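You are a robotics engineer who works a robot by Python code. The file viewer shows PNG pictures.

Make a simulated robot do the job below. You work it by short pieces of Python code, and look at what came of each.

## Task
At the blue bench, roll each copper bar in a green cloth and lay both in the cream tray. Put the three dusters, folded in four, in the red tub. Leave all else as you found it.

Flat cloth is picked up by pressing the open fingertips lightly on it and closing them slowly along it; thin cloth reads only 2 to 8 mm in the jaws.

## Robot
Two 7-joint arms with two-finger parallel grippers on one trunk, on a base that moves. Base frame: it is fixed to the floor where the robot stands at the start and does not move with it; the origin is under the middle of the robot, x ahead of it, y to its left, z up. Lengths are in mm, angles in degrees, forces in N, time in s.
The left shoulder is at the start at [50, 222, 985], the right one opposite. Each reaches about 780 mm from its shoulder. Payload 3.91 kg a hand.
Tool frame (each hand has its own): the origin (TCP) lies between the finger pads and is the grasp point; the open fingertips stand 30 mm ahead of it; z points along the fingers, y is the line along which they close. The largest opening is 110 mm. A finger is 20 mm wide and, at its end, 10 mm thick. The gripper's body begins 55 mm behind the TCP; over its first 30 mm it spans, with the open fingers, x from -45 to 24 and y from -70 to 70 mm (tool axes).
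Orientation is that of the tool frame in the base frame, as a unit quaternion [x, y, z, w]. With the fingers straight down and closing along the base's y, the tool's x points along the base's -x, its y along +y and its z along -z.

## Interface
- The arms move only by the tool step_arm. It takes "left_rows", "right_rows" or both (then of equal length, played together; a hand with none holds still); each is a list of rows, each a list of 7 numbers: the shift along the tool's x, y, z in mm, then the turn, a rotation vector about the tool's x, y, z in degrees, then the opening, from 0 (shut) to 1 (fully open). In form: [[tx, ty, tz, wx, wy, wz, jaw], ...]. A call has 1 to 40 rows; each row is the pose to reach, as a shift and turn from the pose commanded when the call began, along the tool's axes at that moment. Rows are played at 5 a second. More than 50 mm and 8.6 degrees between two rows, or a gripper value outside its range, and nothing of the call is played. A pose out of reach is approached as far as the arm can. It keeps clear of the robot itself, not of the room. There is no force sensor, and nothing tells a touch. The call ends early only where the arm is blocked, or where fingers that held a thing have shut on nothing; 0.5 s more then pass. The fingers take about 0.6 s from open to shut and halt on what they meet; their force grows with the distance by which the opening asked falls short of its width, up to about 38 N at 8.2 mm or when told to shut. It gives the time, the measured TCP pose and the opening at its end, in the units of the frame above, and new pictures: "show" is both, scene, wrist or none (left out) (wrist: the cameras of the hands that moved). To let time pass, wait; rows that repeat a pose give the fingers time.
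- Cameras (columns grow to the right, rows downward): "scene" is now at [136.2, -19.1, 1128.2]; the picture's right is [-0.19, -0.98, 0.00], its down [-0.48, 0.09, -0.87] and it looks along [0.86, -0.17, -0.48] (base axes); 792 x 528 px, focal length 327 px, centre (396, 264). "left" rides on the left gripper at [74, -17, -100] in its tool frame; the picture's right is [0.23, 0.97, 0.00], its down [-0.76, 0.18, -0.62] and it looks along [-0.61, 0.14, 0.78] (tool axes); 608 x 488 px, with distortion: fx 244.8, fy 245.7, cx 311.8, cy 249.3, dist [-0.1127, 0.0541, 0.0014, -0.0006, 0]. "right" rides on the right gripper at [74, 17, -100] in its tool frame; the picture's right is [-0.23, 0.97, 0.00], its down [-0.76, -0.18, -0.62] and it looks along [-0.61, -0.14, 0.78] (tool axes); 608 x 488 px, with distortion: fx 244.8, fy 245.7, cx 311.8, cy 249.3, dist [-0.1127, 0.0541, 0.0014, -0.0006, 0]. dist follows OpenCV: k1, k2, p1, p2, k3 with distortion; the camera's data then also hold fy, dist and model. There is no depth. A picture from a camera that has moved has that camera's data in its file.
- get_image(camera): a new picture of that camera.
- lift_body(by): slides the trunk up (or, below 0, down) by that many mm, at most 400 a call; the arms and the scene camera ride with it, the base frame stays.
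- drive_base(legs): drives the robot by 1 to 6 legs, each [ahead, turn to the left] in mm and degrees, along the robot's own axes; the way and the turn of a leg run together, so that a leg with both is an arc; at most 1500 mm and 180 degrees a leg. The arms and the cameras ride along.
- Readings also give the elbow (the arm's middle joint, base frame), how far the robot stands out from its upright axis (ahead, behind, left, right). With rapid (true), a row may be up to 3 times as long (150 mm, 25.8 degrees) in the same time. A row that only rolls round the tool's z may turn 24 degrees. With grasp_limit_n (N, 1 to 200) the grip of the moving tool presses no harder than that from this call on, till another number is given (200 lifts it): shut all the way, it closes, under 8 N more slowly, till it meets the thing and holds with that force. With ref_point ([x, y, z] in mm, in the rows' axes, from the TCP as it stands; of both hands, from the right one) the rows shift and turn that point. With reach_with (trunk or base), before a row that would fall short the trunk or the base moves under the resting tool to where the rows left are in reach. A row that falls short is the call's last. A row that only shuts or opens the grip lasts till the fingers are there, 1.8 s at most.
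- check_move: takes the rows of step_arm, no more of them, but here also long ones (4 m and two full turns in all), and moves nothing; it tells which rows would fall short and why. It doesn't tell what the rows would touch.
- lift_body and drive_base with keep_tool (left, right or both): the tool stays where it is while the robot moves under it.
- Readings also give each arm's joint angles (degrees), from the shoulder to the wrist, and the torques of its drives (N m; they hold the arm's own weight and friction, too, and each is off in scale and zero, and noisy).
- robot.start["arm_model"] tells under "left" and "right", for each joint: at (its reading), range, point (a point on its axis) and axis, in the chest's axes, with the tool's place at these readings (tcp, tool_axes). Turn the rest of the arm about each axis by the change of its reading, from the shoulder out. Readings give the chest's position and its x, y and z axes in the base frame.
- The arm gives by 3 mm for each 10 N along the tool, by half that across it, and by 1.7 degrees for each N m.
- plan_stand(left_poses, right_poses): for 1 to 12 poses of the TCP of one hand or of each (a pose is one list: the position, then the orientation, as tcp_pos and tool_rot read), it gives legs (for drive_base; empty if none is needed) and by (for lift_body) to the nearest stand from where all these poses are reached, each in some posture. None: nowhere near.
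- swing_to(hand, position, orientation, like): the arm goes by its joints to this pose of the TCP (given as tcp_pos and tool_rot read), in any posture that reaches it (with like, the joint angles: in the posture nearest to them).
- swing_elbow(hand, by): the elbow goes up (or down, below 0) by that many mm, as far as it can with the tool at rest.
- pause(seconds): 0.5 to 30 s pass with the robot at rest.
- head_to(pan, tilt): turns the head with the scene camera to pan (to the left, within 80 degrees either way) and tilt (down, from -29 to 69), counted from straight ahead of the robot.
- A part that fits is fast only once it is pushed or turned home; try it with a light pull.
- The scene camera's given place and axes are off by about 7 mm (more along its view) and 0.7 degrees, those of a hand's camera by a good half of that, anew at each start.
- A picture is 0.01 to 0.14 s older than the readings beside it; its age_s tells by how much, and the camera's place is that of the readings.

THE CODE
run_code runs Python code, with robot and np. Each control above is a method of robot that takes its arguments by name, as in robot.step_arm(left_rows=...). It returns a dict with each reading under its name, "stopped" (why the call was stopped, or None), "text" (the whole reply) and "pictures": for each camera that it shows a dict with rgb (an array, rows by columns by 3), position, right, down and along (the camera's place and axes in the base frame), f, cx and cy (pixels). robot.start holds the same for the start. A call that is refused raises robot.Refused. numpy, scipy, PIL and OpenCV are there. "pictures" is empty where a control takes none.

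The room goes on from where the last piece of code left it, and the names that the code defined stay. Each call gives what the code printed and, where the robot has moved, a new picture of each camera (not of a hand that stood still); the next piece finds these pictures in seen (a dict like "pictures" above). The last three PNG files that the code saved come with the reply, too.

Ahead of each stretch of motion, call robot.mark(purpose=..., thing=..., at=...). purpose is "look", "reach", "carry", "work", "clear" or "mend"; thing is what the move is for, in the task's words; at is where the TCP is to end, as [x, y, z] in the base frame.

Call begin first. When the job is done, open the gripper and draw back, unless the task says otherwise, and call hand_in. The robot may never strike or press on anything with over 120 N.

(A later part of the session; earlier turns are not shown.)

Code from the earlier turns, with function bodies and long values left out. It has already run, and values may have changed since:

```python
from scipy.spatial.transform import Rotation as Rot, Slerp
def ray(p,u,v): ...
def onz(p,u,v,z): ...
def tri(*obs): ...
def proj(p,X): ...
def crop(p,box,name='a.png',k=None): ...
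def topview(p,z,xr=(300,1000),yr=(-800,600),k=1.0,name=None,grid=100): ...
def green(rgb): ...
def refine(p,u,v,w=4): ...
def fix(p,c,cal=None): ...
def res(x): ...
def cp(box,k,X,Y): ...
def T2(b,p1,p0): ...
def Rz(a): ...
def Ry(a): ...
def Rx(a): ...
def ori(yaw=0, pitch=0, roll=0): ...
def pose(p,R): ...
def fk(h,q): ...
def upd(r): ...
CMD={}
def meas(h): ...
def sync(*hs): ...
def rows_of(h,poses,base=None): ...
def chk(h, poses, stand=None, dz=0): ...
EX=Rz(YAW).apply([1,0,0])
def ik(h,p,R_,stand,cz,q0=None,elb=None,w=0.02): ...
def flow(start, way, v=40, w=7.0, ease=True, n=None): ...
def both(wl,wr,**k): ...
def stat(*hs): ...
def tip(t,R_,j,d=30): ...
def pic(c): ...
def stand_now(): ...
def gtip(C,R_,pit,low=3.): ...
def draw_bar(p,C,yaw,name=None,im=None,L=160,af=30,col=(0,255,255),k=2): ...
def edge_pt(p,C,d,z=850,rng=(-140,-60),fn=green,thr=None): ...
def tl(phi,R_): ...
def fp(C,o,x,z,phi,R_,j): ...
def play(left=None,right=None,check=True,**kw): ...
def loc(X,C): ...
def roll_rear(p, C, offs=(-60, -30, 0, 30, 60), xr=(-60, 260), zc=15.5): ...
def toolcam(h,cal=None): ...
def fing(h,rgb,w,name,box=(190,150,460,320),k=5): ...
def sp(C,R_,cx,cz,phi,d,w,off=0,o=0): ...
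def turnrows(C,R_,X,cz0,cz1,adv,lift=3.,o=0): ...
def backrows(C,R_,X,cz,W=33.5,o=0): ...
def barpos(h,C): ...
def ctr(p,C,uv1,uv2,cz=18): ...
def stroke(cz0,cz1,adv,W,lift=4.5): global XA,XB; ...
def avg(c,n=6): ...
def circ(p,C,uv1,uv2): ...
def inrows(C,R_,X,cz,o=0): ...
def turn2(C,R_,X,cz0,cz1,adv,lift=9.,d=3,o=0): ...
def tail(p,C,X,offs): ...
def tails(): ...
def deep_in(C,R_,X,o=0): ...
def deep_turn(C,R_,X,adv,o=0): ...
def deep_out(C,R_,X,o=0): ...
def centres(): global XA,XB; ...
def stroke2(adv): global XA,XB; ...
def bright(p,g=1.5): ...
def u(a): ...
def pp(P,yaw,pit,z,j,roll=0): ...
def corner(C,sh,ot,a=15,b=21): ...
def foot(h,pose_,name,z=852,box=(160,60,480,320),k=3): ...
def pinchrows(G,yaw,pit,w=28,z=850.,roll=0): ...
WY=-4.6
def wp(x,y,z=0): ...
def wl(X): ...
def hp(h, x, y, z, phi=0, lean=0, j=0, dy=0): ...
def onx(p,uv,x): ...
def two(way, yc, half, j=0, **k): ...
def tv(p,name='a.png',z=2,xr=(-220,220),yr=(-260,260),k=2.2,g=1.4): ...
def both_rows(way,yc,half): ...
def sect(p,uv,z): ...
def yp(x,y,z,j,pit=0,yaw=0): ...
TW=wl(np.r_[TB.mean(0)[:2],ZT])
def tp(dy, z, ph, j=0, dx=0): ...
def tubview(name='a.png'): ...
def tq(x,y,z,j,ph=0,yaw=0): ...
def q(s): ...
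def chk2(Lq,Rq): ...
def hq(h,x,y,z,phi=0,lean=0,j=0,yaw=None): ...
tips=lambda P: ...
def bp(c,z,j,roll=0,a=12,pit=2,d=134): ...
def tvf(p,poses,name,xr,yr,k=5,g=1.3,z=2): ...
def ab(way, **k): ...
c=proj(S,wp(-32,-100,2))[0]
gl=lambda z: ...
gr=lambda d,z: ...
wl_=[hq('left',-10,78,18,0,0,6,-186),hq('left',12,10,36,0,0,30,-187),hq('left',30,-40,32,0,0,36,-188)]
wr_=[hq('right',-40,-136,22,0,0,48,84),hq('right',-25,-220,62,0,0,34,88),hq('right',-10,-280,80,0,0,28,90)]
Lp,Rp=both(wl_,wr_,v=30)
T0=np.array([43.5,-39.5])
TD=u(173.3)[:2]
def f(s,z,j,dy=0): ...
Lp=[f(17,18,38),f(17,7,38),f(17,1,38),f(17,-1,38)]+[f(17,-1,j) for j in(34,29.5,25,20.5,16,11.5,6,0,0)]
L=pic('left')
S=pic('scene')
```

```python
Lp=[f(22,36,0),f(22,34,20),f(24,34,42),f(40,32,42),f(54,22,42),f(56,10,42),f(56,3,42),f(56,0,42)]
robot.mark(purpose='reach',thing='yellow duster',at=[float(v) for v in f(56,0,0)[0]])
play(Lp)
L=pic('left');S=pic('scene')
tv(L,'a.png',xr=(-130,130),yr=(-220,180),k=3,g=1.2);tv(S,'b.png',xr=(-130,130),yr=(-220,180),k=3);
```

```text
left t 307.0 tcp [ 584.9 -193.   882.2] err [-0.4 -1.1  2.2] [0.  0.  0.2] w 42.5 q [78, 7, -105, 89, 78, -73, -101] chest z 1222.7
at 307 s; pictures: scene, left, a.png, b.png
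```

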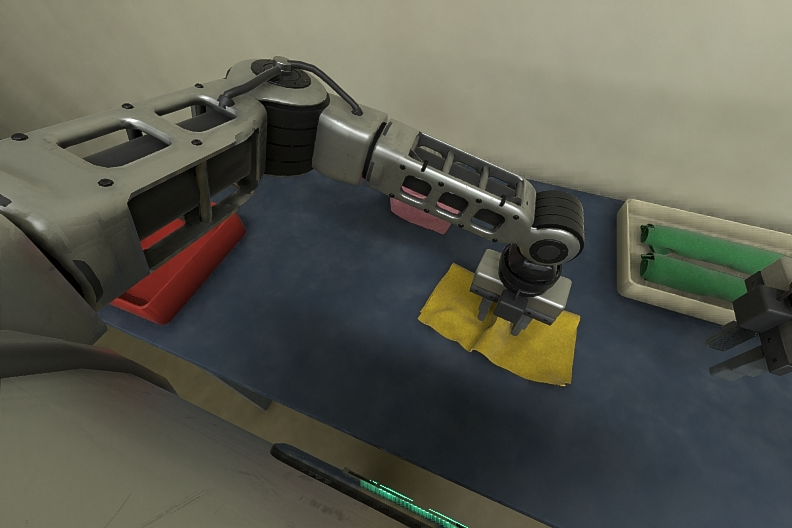

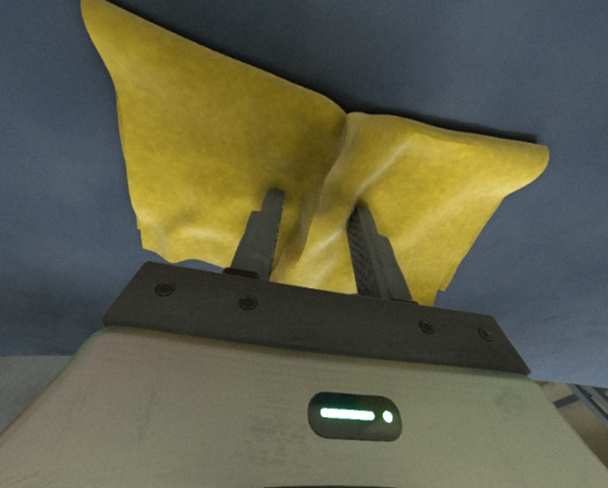

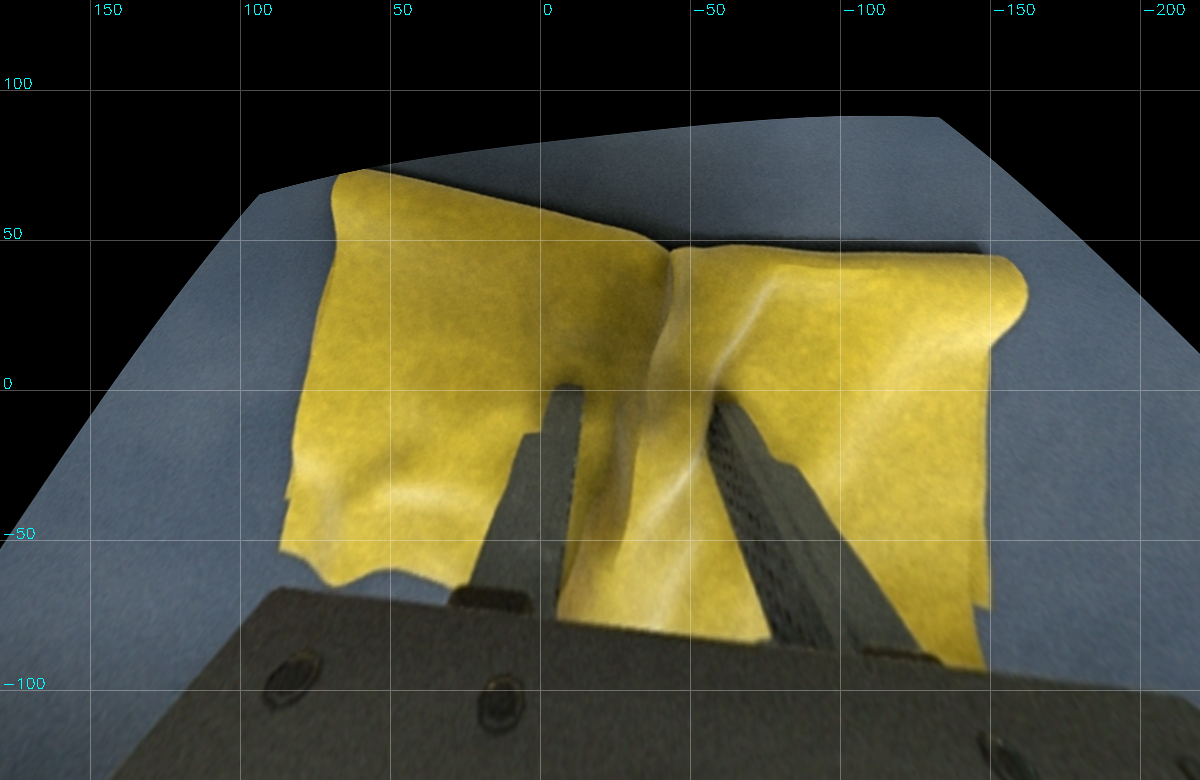

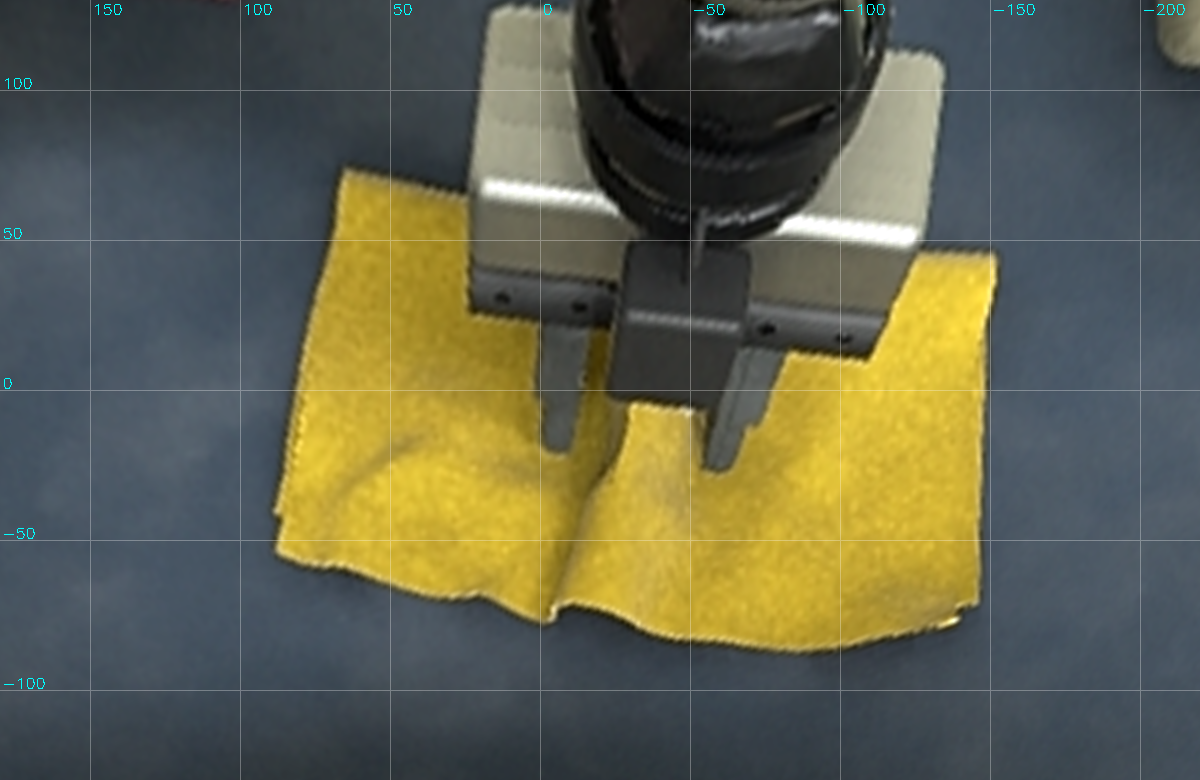

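```python
play([f(56,0,j) for j in(37,31,25,19,13,7,0,0)])
L=pic('left');S=pic('scene')
tv(L,'a.png',xr=(-130,130),yr=(-220,180),k=3,g=1.2);tv(S,'b.png',xr=(-130,130),yr=(-220,180),k=3);
```

```text
left t 314.2 tcp [ 585.1 -193.3  882.4] err [-0.2 -1.4  2.4] [0.1 0.2 0.2] w 3.2 q [78, 7, -105, 89, 79, -74, -102] chest z 1222.6
at 314 s; pictures: scene, left, a.png, b.png
```

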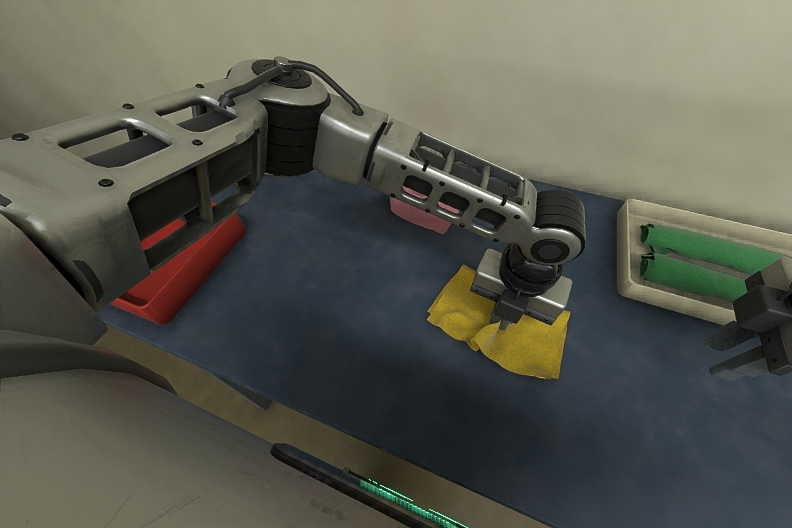

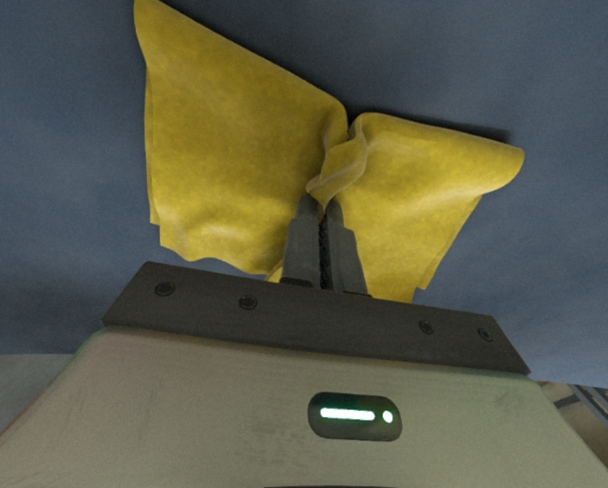

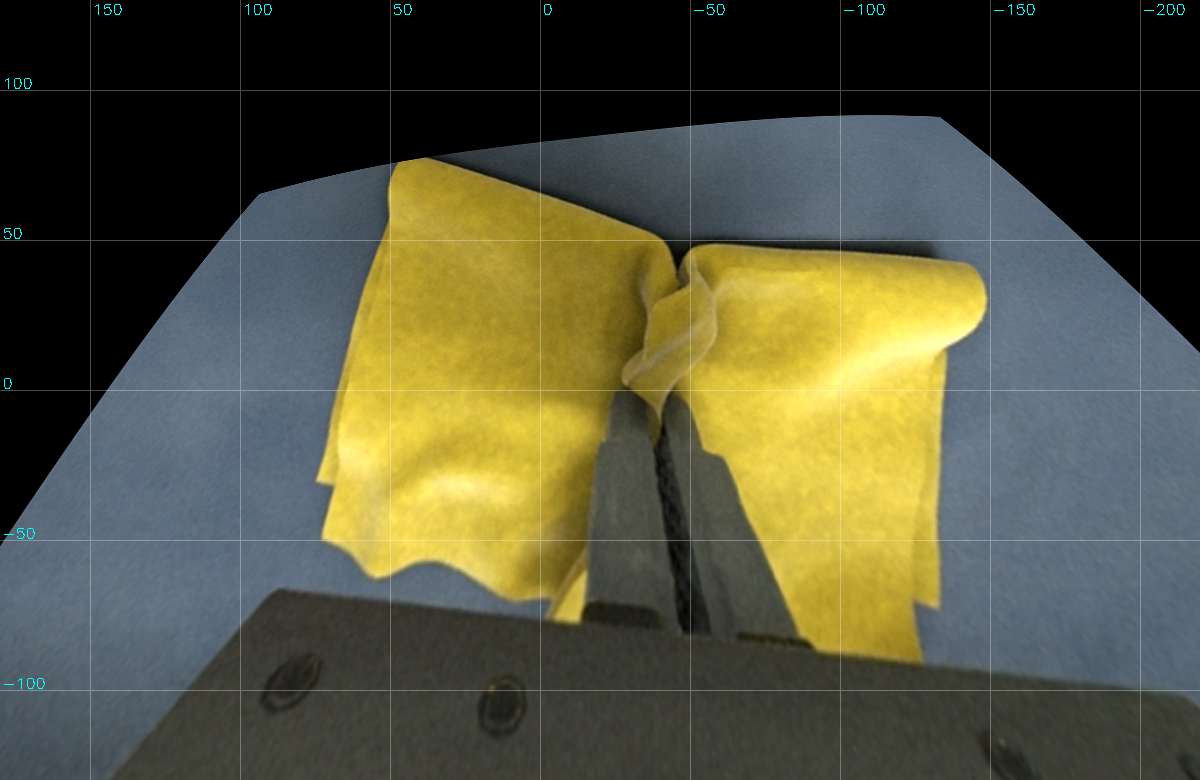

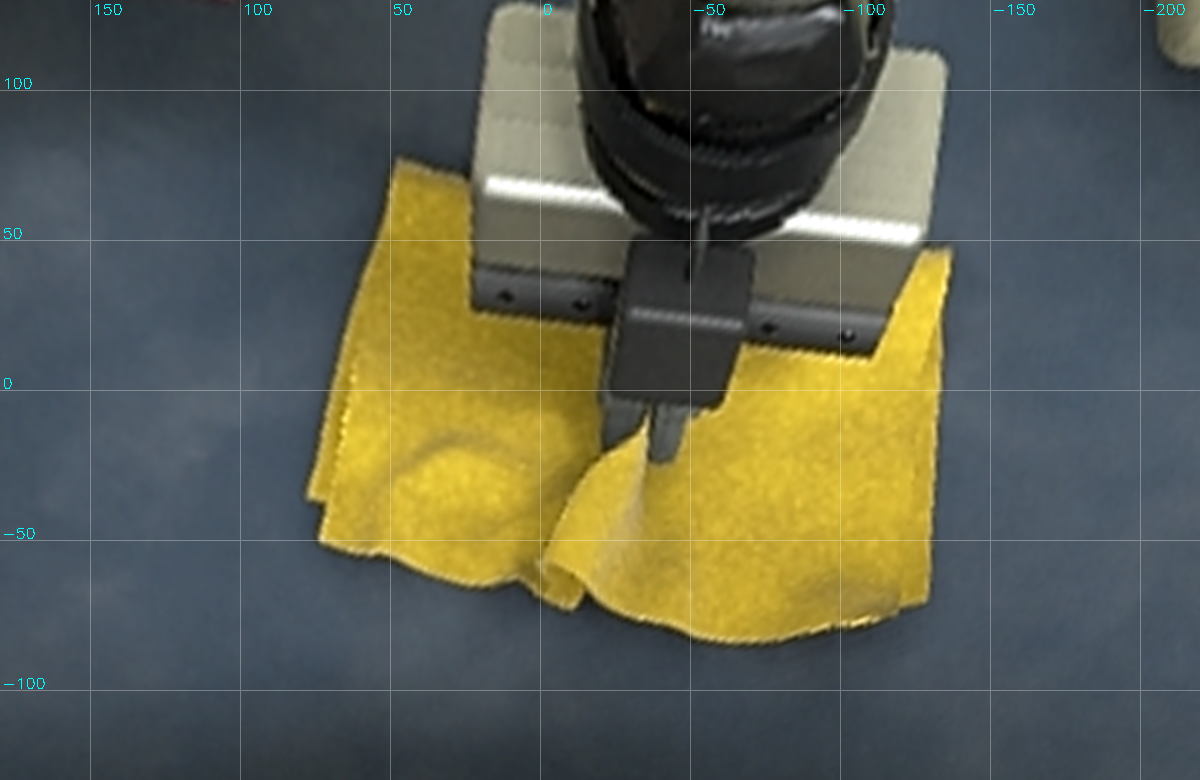

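```python
def tp2(dy,z,ph,j=0,dx=0,yaw=-180):
    return tip(wp(TW[0]+dx,TW[1]+dy,z),Rot.from_rotvec(-EX*np.radians(ph))*ori(WY+yaw),j)
up=[f(56,40,0),f(56,100,0),hq('left',-14,0,140,0,0,0,-186),hq('left',-35,160,155,0,0,0,-182),tp2(-200,155,0,0,26)]
down=[tp2(-85,135,4,0,8),tp2(-45,106,9,0,6),tp2(-8,88,15,0,6),tp2(18,62,24,0,6),tp2(35,24,33,0,6)]
Lp=flow(CMD['left'],up,v=38);Lq=flow(Lp[-1],down,v=24)
print(len(Lp),len(Lq),q(chk('left',Lp+Lq)['text']))
```

```text
16 15 left hand would fall short: row 23, 24, 25, 26, 27, 28, 29, 30, 31 (row 23: joint 7 at its end (1 is at the shoulder); short by 9.0 mm and 1.0 degrees; another posture of the arm reaches the last pose; with reach_with the robot looks for a place from which the rows are in reach)
at 314 s; pictures: scene
```

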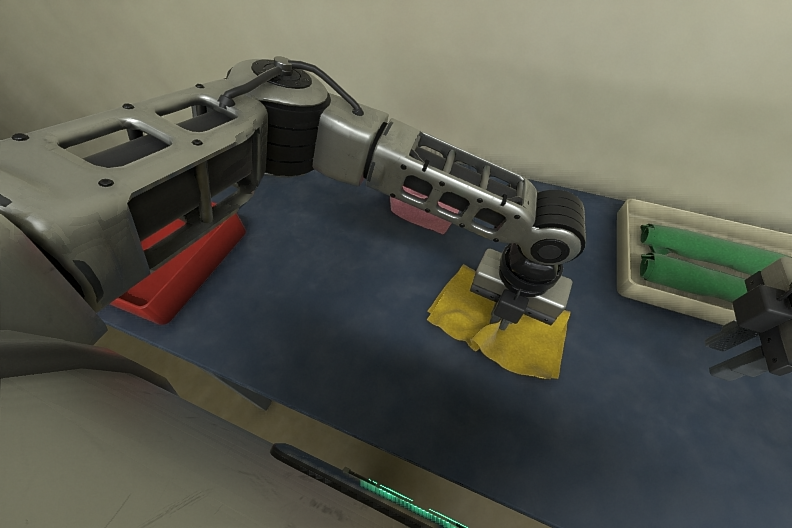

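```python
up=[f(56,40,0),f(56,100,0),hq('left',-14,-20,135,0,0,0,-175),hq('left',-25,90,150,0,0,0,-125),hq('left',-55,230,155,0,0,0,-60),tp2(-190,152,0,0,14,yaw=-4)]
down=[tp2(-85,135,4,0,-2,0),tp2(-45,106,9,0,-5,0),tp2(-8,88,15,0,-5,0),tp2(18,62,24,0,-5,0),tp2(35,24,33,0,-5,0)]
Lp=flow(CMD['left'],up,v=38,w=8.2);Lq=flow(Lp[-1],down,v=24)
print(len(Lp),len(Lq),q(chk('left',(Lp+Lq)[::2])['text']))
robot.mark(purpose='carry',thing='yellow duster',at=[float(v) for v in Lq[-1][0]])
play(Lp)
S=pic('scene');c=proj(S,wp(TW[0],TW[1]-170,90))[0].astype(int);crop(bright(S,1.4),(max(0,c[0]-150),c[1]-110,c[0]+110,c[1]+100),'a.png',4)
L=pic('left');crop(bright(L,1.3),(150,20,500,300),'b.png',3)
```

```text
27 15 left hand would fall short: row 14, 15, 16, 17, 18, 19, 20, 21 (row 14: joint 7 at its end (1 is at the shoulder); short by 10.0 mm and 152.0 degrees; another posture of the arm reaches the last pose; with reach_with the robot looks for a place from which the rows are in reach)
Traceback (most recent call last):
  File "code126", line 6, in <module>
    play(Lp)
    ~~~~^^^^
  File "code22", line 9, in play
    if 'every row is in reach' not in t: raise RuntimeError('not played: '+t)
                                         ^^^^^^^^^^^^^^^^^^^^^^^^^^^^^^^^^^^^
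RuntimeError: not played: left hand would fall short: row 26, 27 (row 26: joint 7 at its end (1 is at the shoulder); short by 8.0 mm and 152.0 degrees; another posture of the arm reaches the last pose; with reach_with the robot looks for a place from which the rows are in reach)
at 314 s; pictures: scene
```

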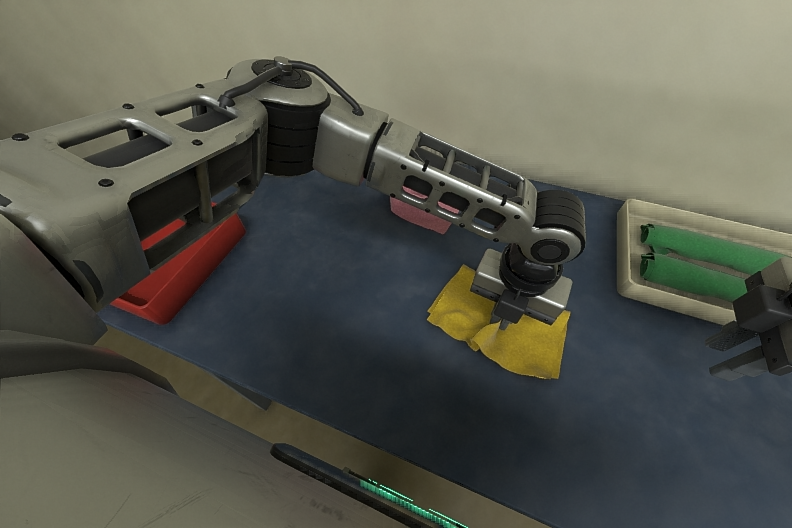

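```python
up=[f(56,40,0),f(56,100,0),hq('left',-14,-20,135,0,0,0,-175),hq('left',-25,90,150,0,0,0,-128),hq('left',-55,220,155,0,0,0,-70),tp2(-205,152,0,0,18,yaw=-20)]
Lp=flow(CMD['left'],up,v=38,w=8.2)
robot.mark(purpose='carry',thing='yellow duster',at=[float(v) for v in Lq[-1][0]])
play(Lp)
S=pic('scene');c=proj(S,wp(TW[0],TW[1]-170,90))[0].astype(int);crop(bright(S,1.4),(max(0,c[0]-150),c[1]-110,c[0]+110,c[1]+100),'a.png',4)
L=pic('left');crop(bright(L,1.3),(150,20,500,300),'b.png',3)
```

```text
left t 319.7 tcp [ 545.   190.5 1033.3] err [ 1.  -1.3  1.3] [0.4 0.2 0.1] w 3.2 q [95, 88, -95, 129, 90, -90, 22] chest z 1221.5
at 321 s; pictures: scene, left, a.png, b.png
```

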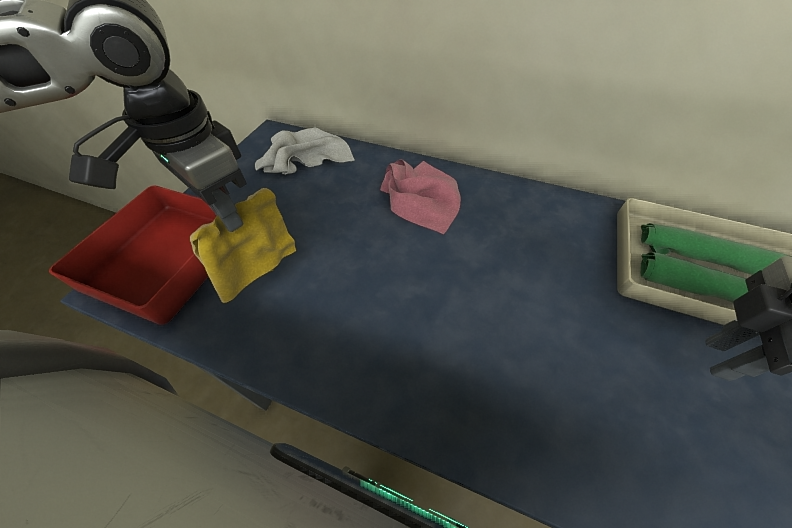

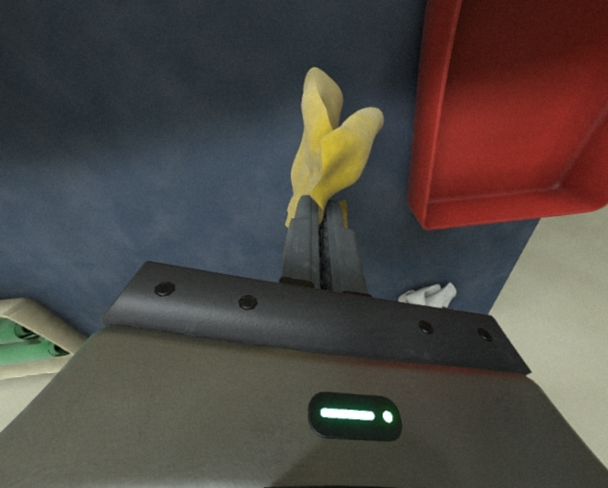

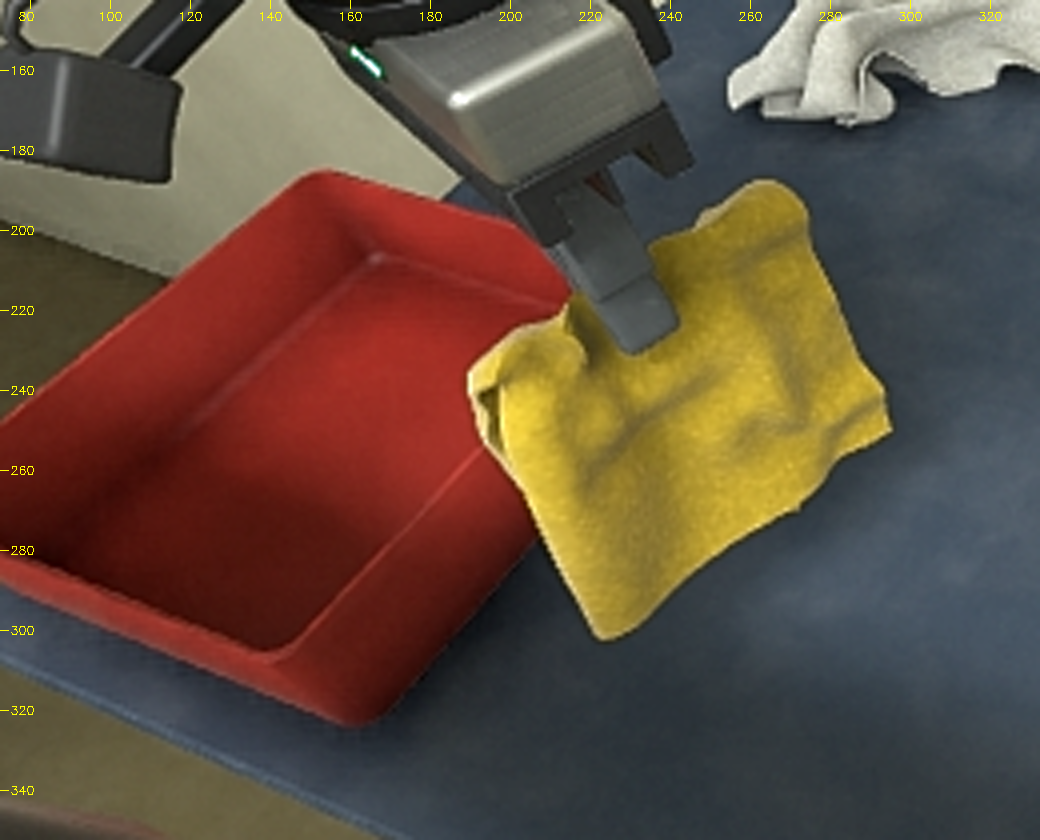

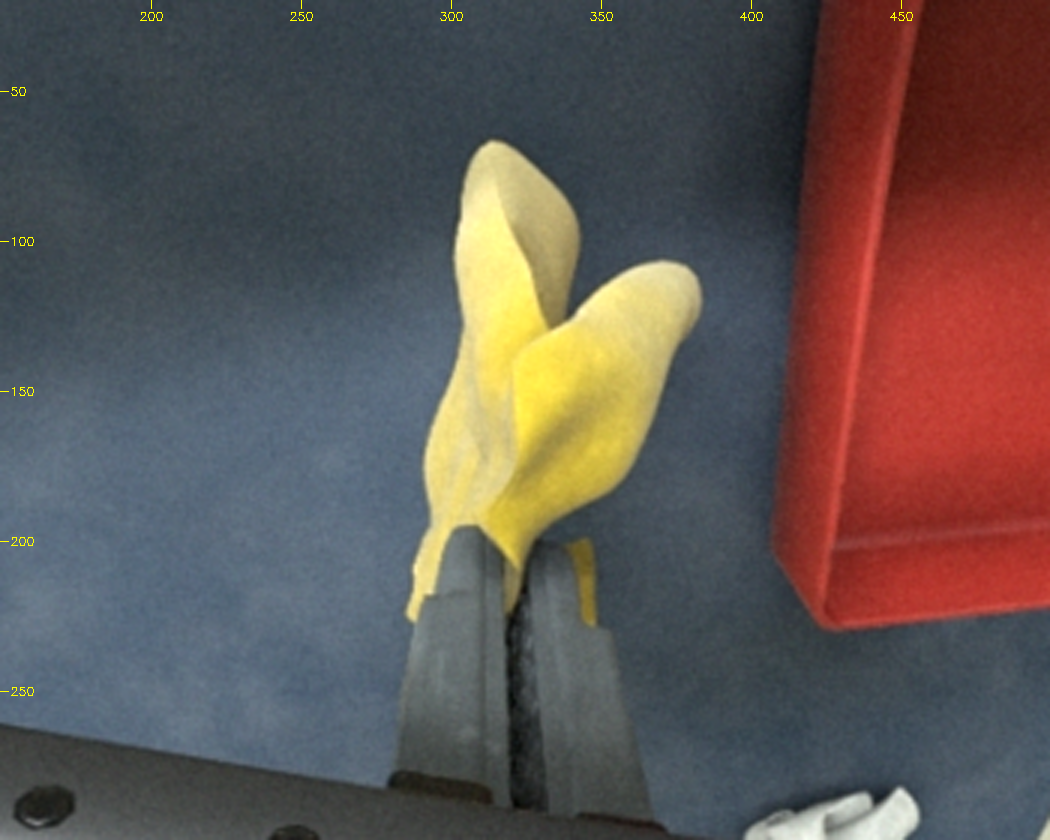

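```python
down=[tp2(-140,140,2,0,5,-6),tp2(-85,128,4,0,-2,0),tp2(-45,104,9,0,-5,0),tp2(-8,86,15,0,-5,0),tp2(18,62,24,0,-5,0),tp2(36,24,33,0,-5,0)]
Lq=flow(CMD['left'],down,v=24)
play(Lq)
tubview('a.png')
L=pic('left');crop(bright(L,1.3),(100,20,520,320),'b.png',3)
```

```text
left t 324.1 tcp [541.3 449.9 900.9] err [-0.4 -0.3  1.7] [0.1 0.1 0. ] w 3.2 q [75, 79, -118, 41, 146, -86, -52] chest z 1221.7
at 324 s; pictures: scene, left, a.png, b.png
```

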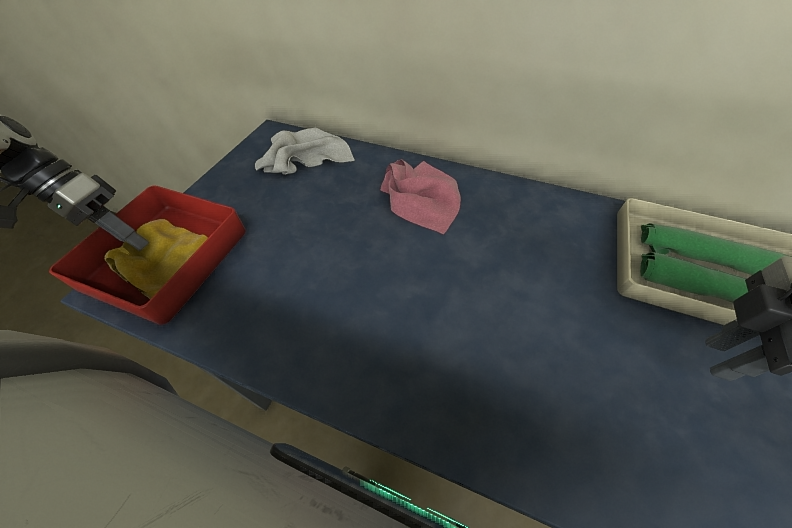

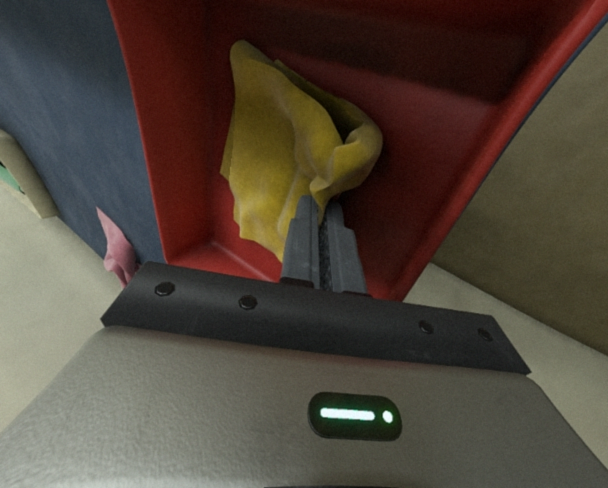

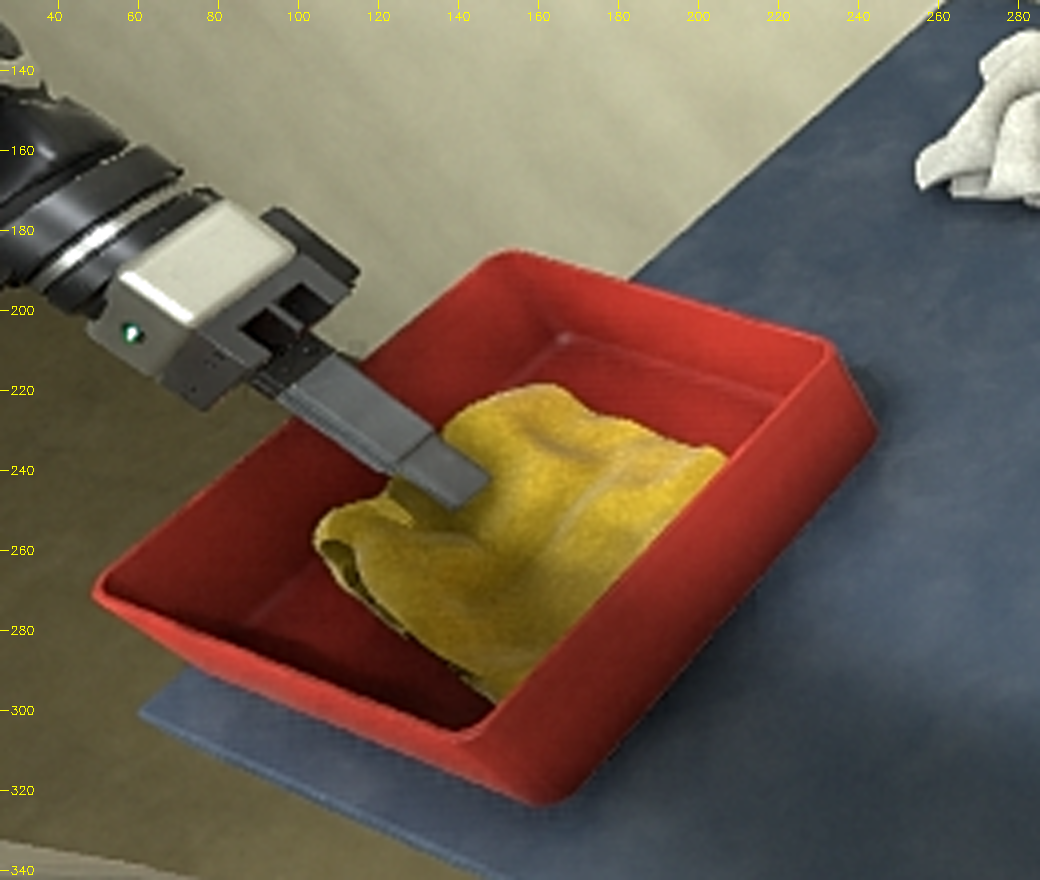

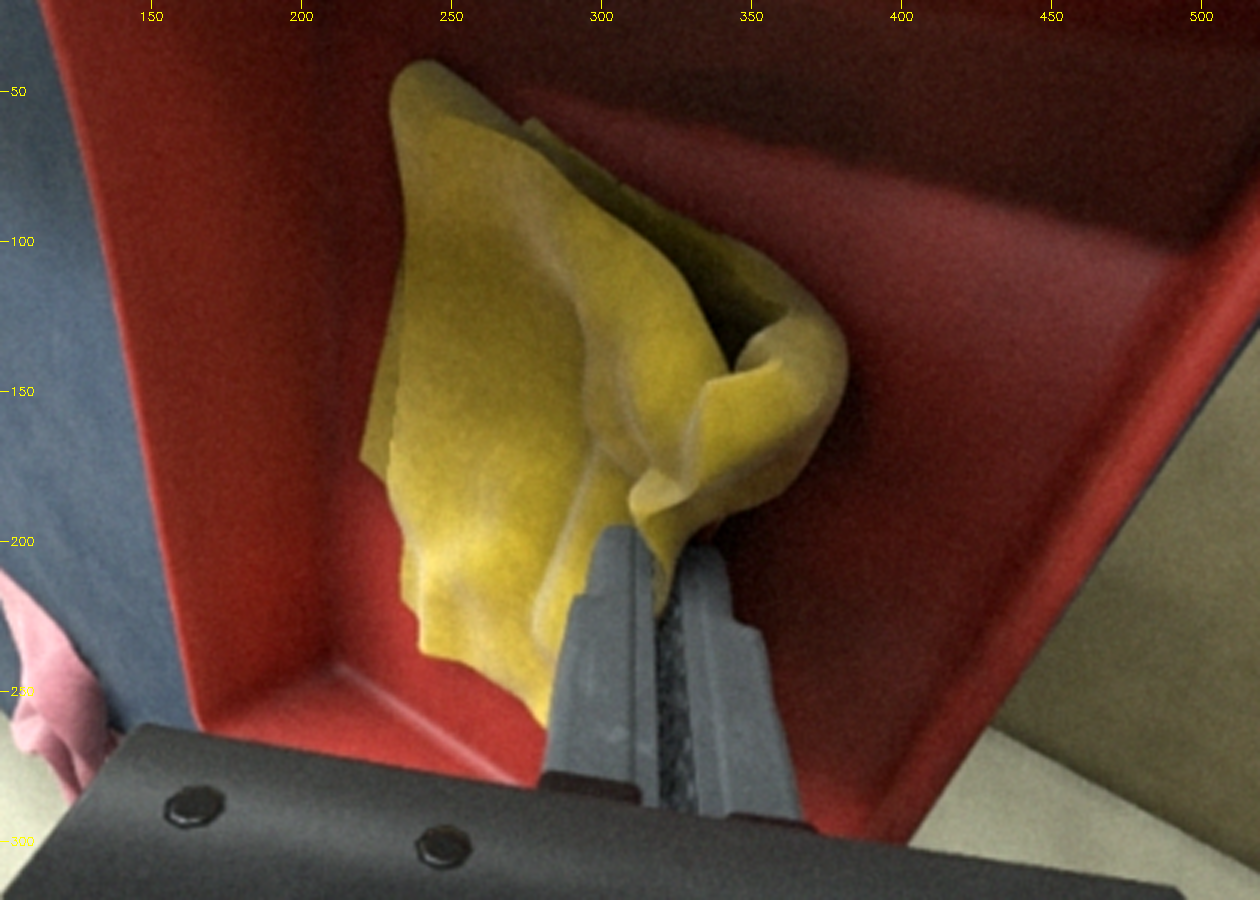

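```python
Lp=[tp2(39,21,34,0,-5,0),tp2(40,21,35,9,-5,0),tp2(44,26,35,16,-5,0),tp2(52,38,33,18,-5,0),tp2(58,54,28,18,-5,0)]
Lp+=flow(Lp[-1],[tp2(45,100,16,22,-3,0),tp2(-10,135,4,28,0,0)],v=36)
robot.mark(purpose='clear',thing='yellow duster',at=[float(v) for v in Lp[-1][0]])
play(Lp)
tubview('a.png')
L=pic('left');crop(bright(L,1.3),(100,20,520,320),'b.png',3)
tv(L,'c.png',z=10,xr=(-230,30),yr=(420,690),k=3.5,g=1.5);
```

```text
left t 326.9 tcp [ 541.7  388.8 1017.2] err [-0.2 -0.9  2.3] [ 0.1 -0.   0. ] w 28.8 q [93, 103, -96, 99, 93, -88, -4] chest z 1223.3
at 327 s; pictures: scene, left, a.png, b.png, c.png
```

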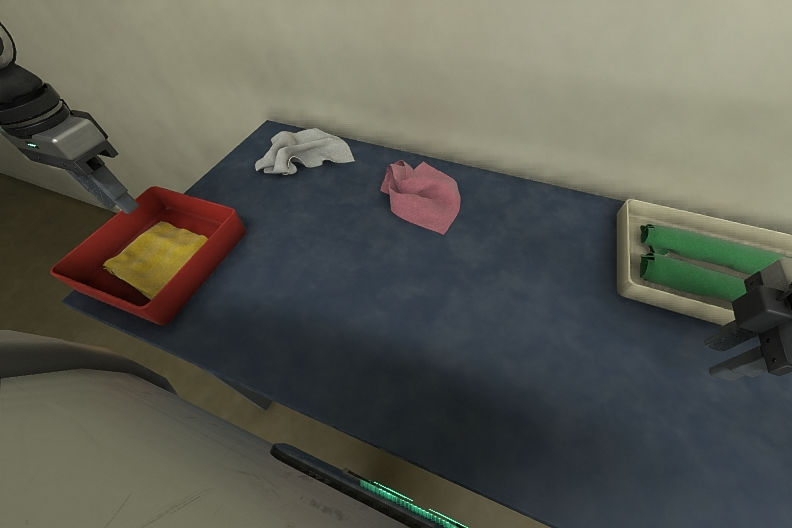

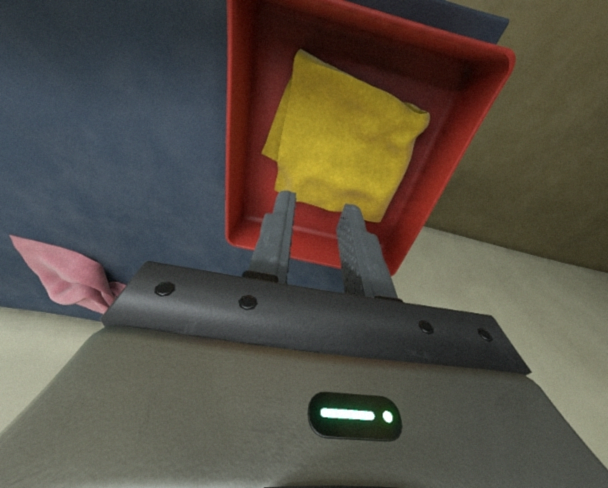

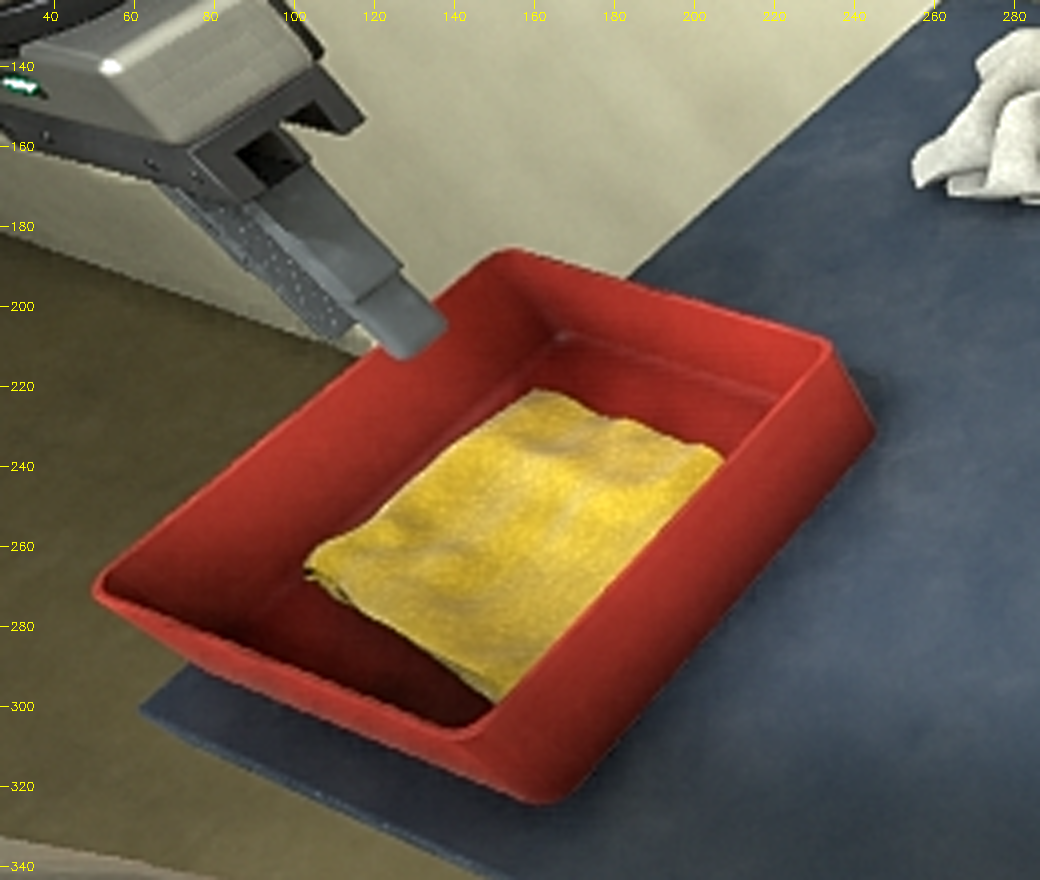

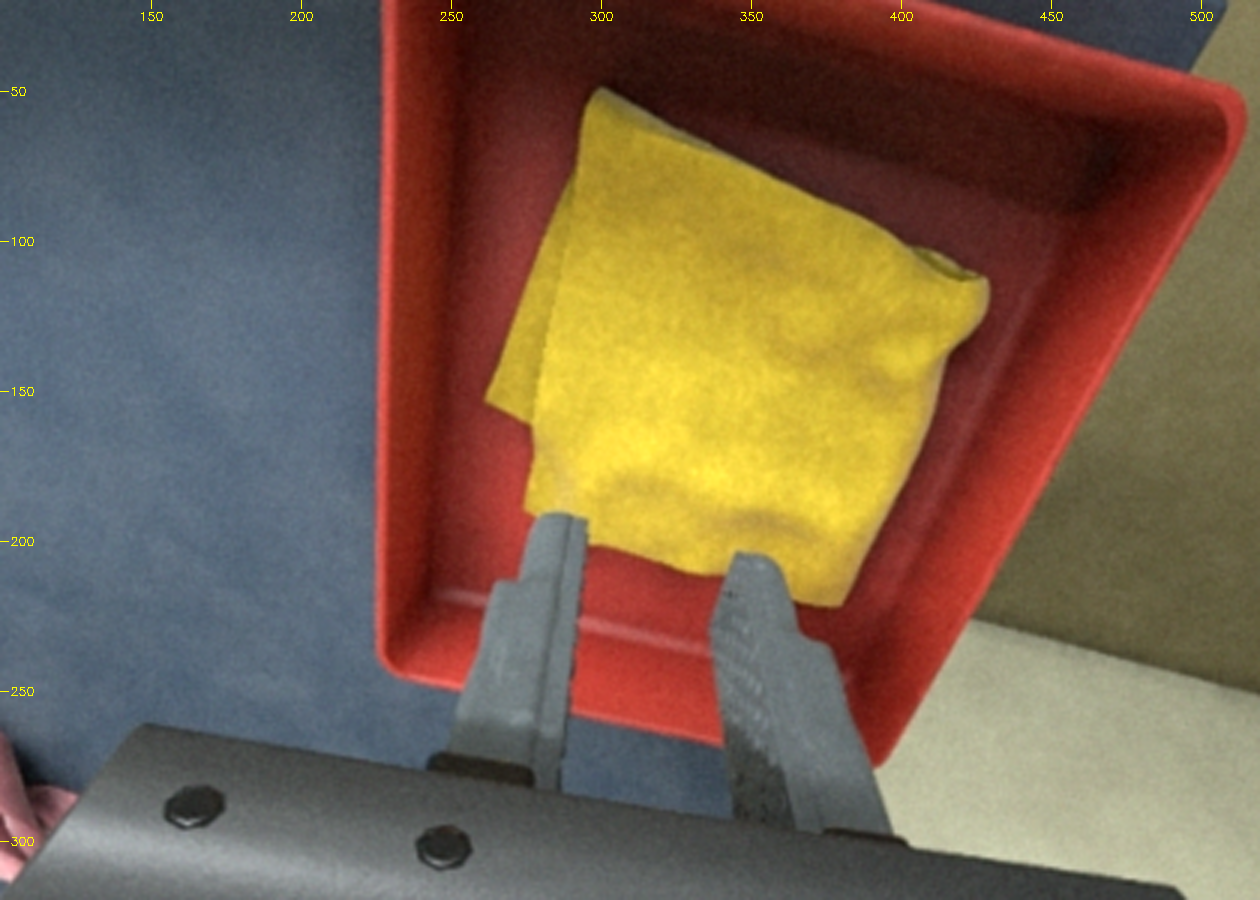

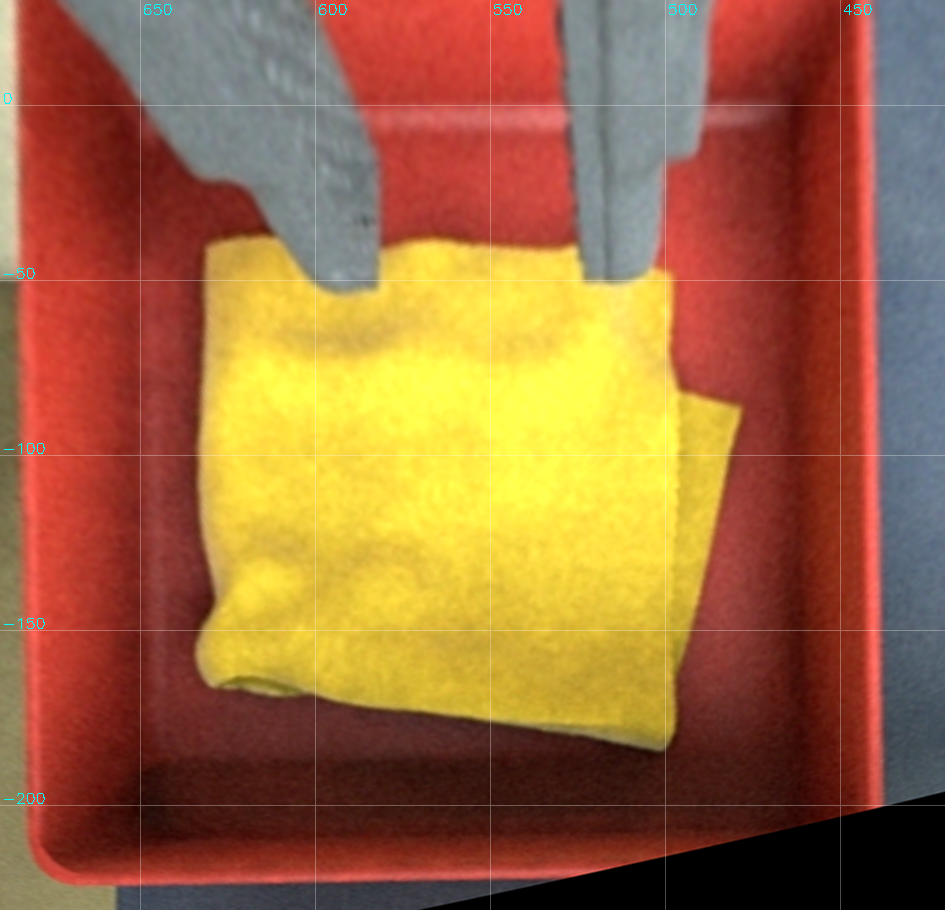

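```python
S=pic('scene')
ims=[pic('scene')['rgb'].astype(float) for _ in range(3)]
S['rgb']=np.mean(ims,0).astype(np.uint8)
crop(bright(S,1.5),(365,145,480,245),'a.png',10)
tv(S,'b.png',xr=(90,370),yr=(50,330),k=3.5,g=1.5)
crop(bright(S,1.3),(240,110,370,190),'c.png',10)
```

```text
at 327 s; pictures: a.png, b.png, c.png
```

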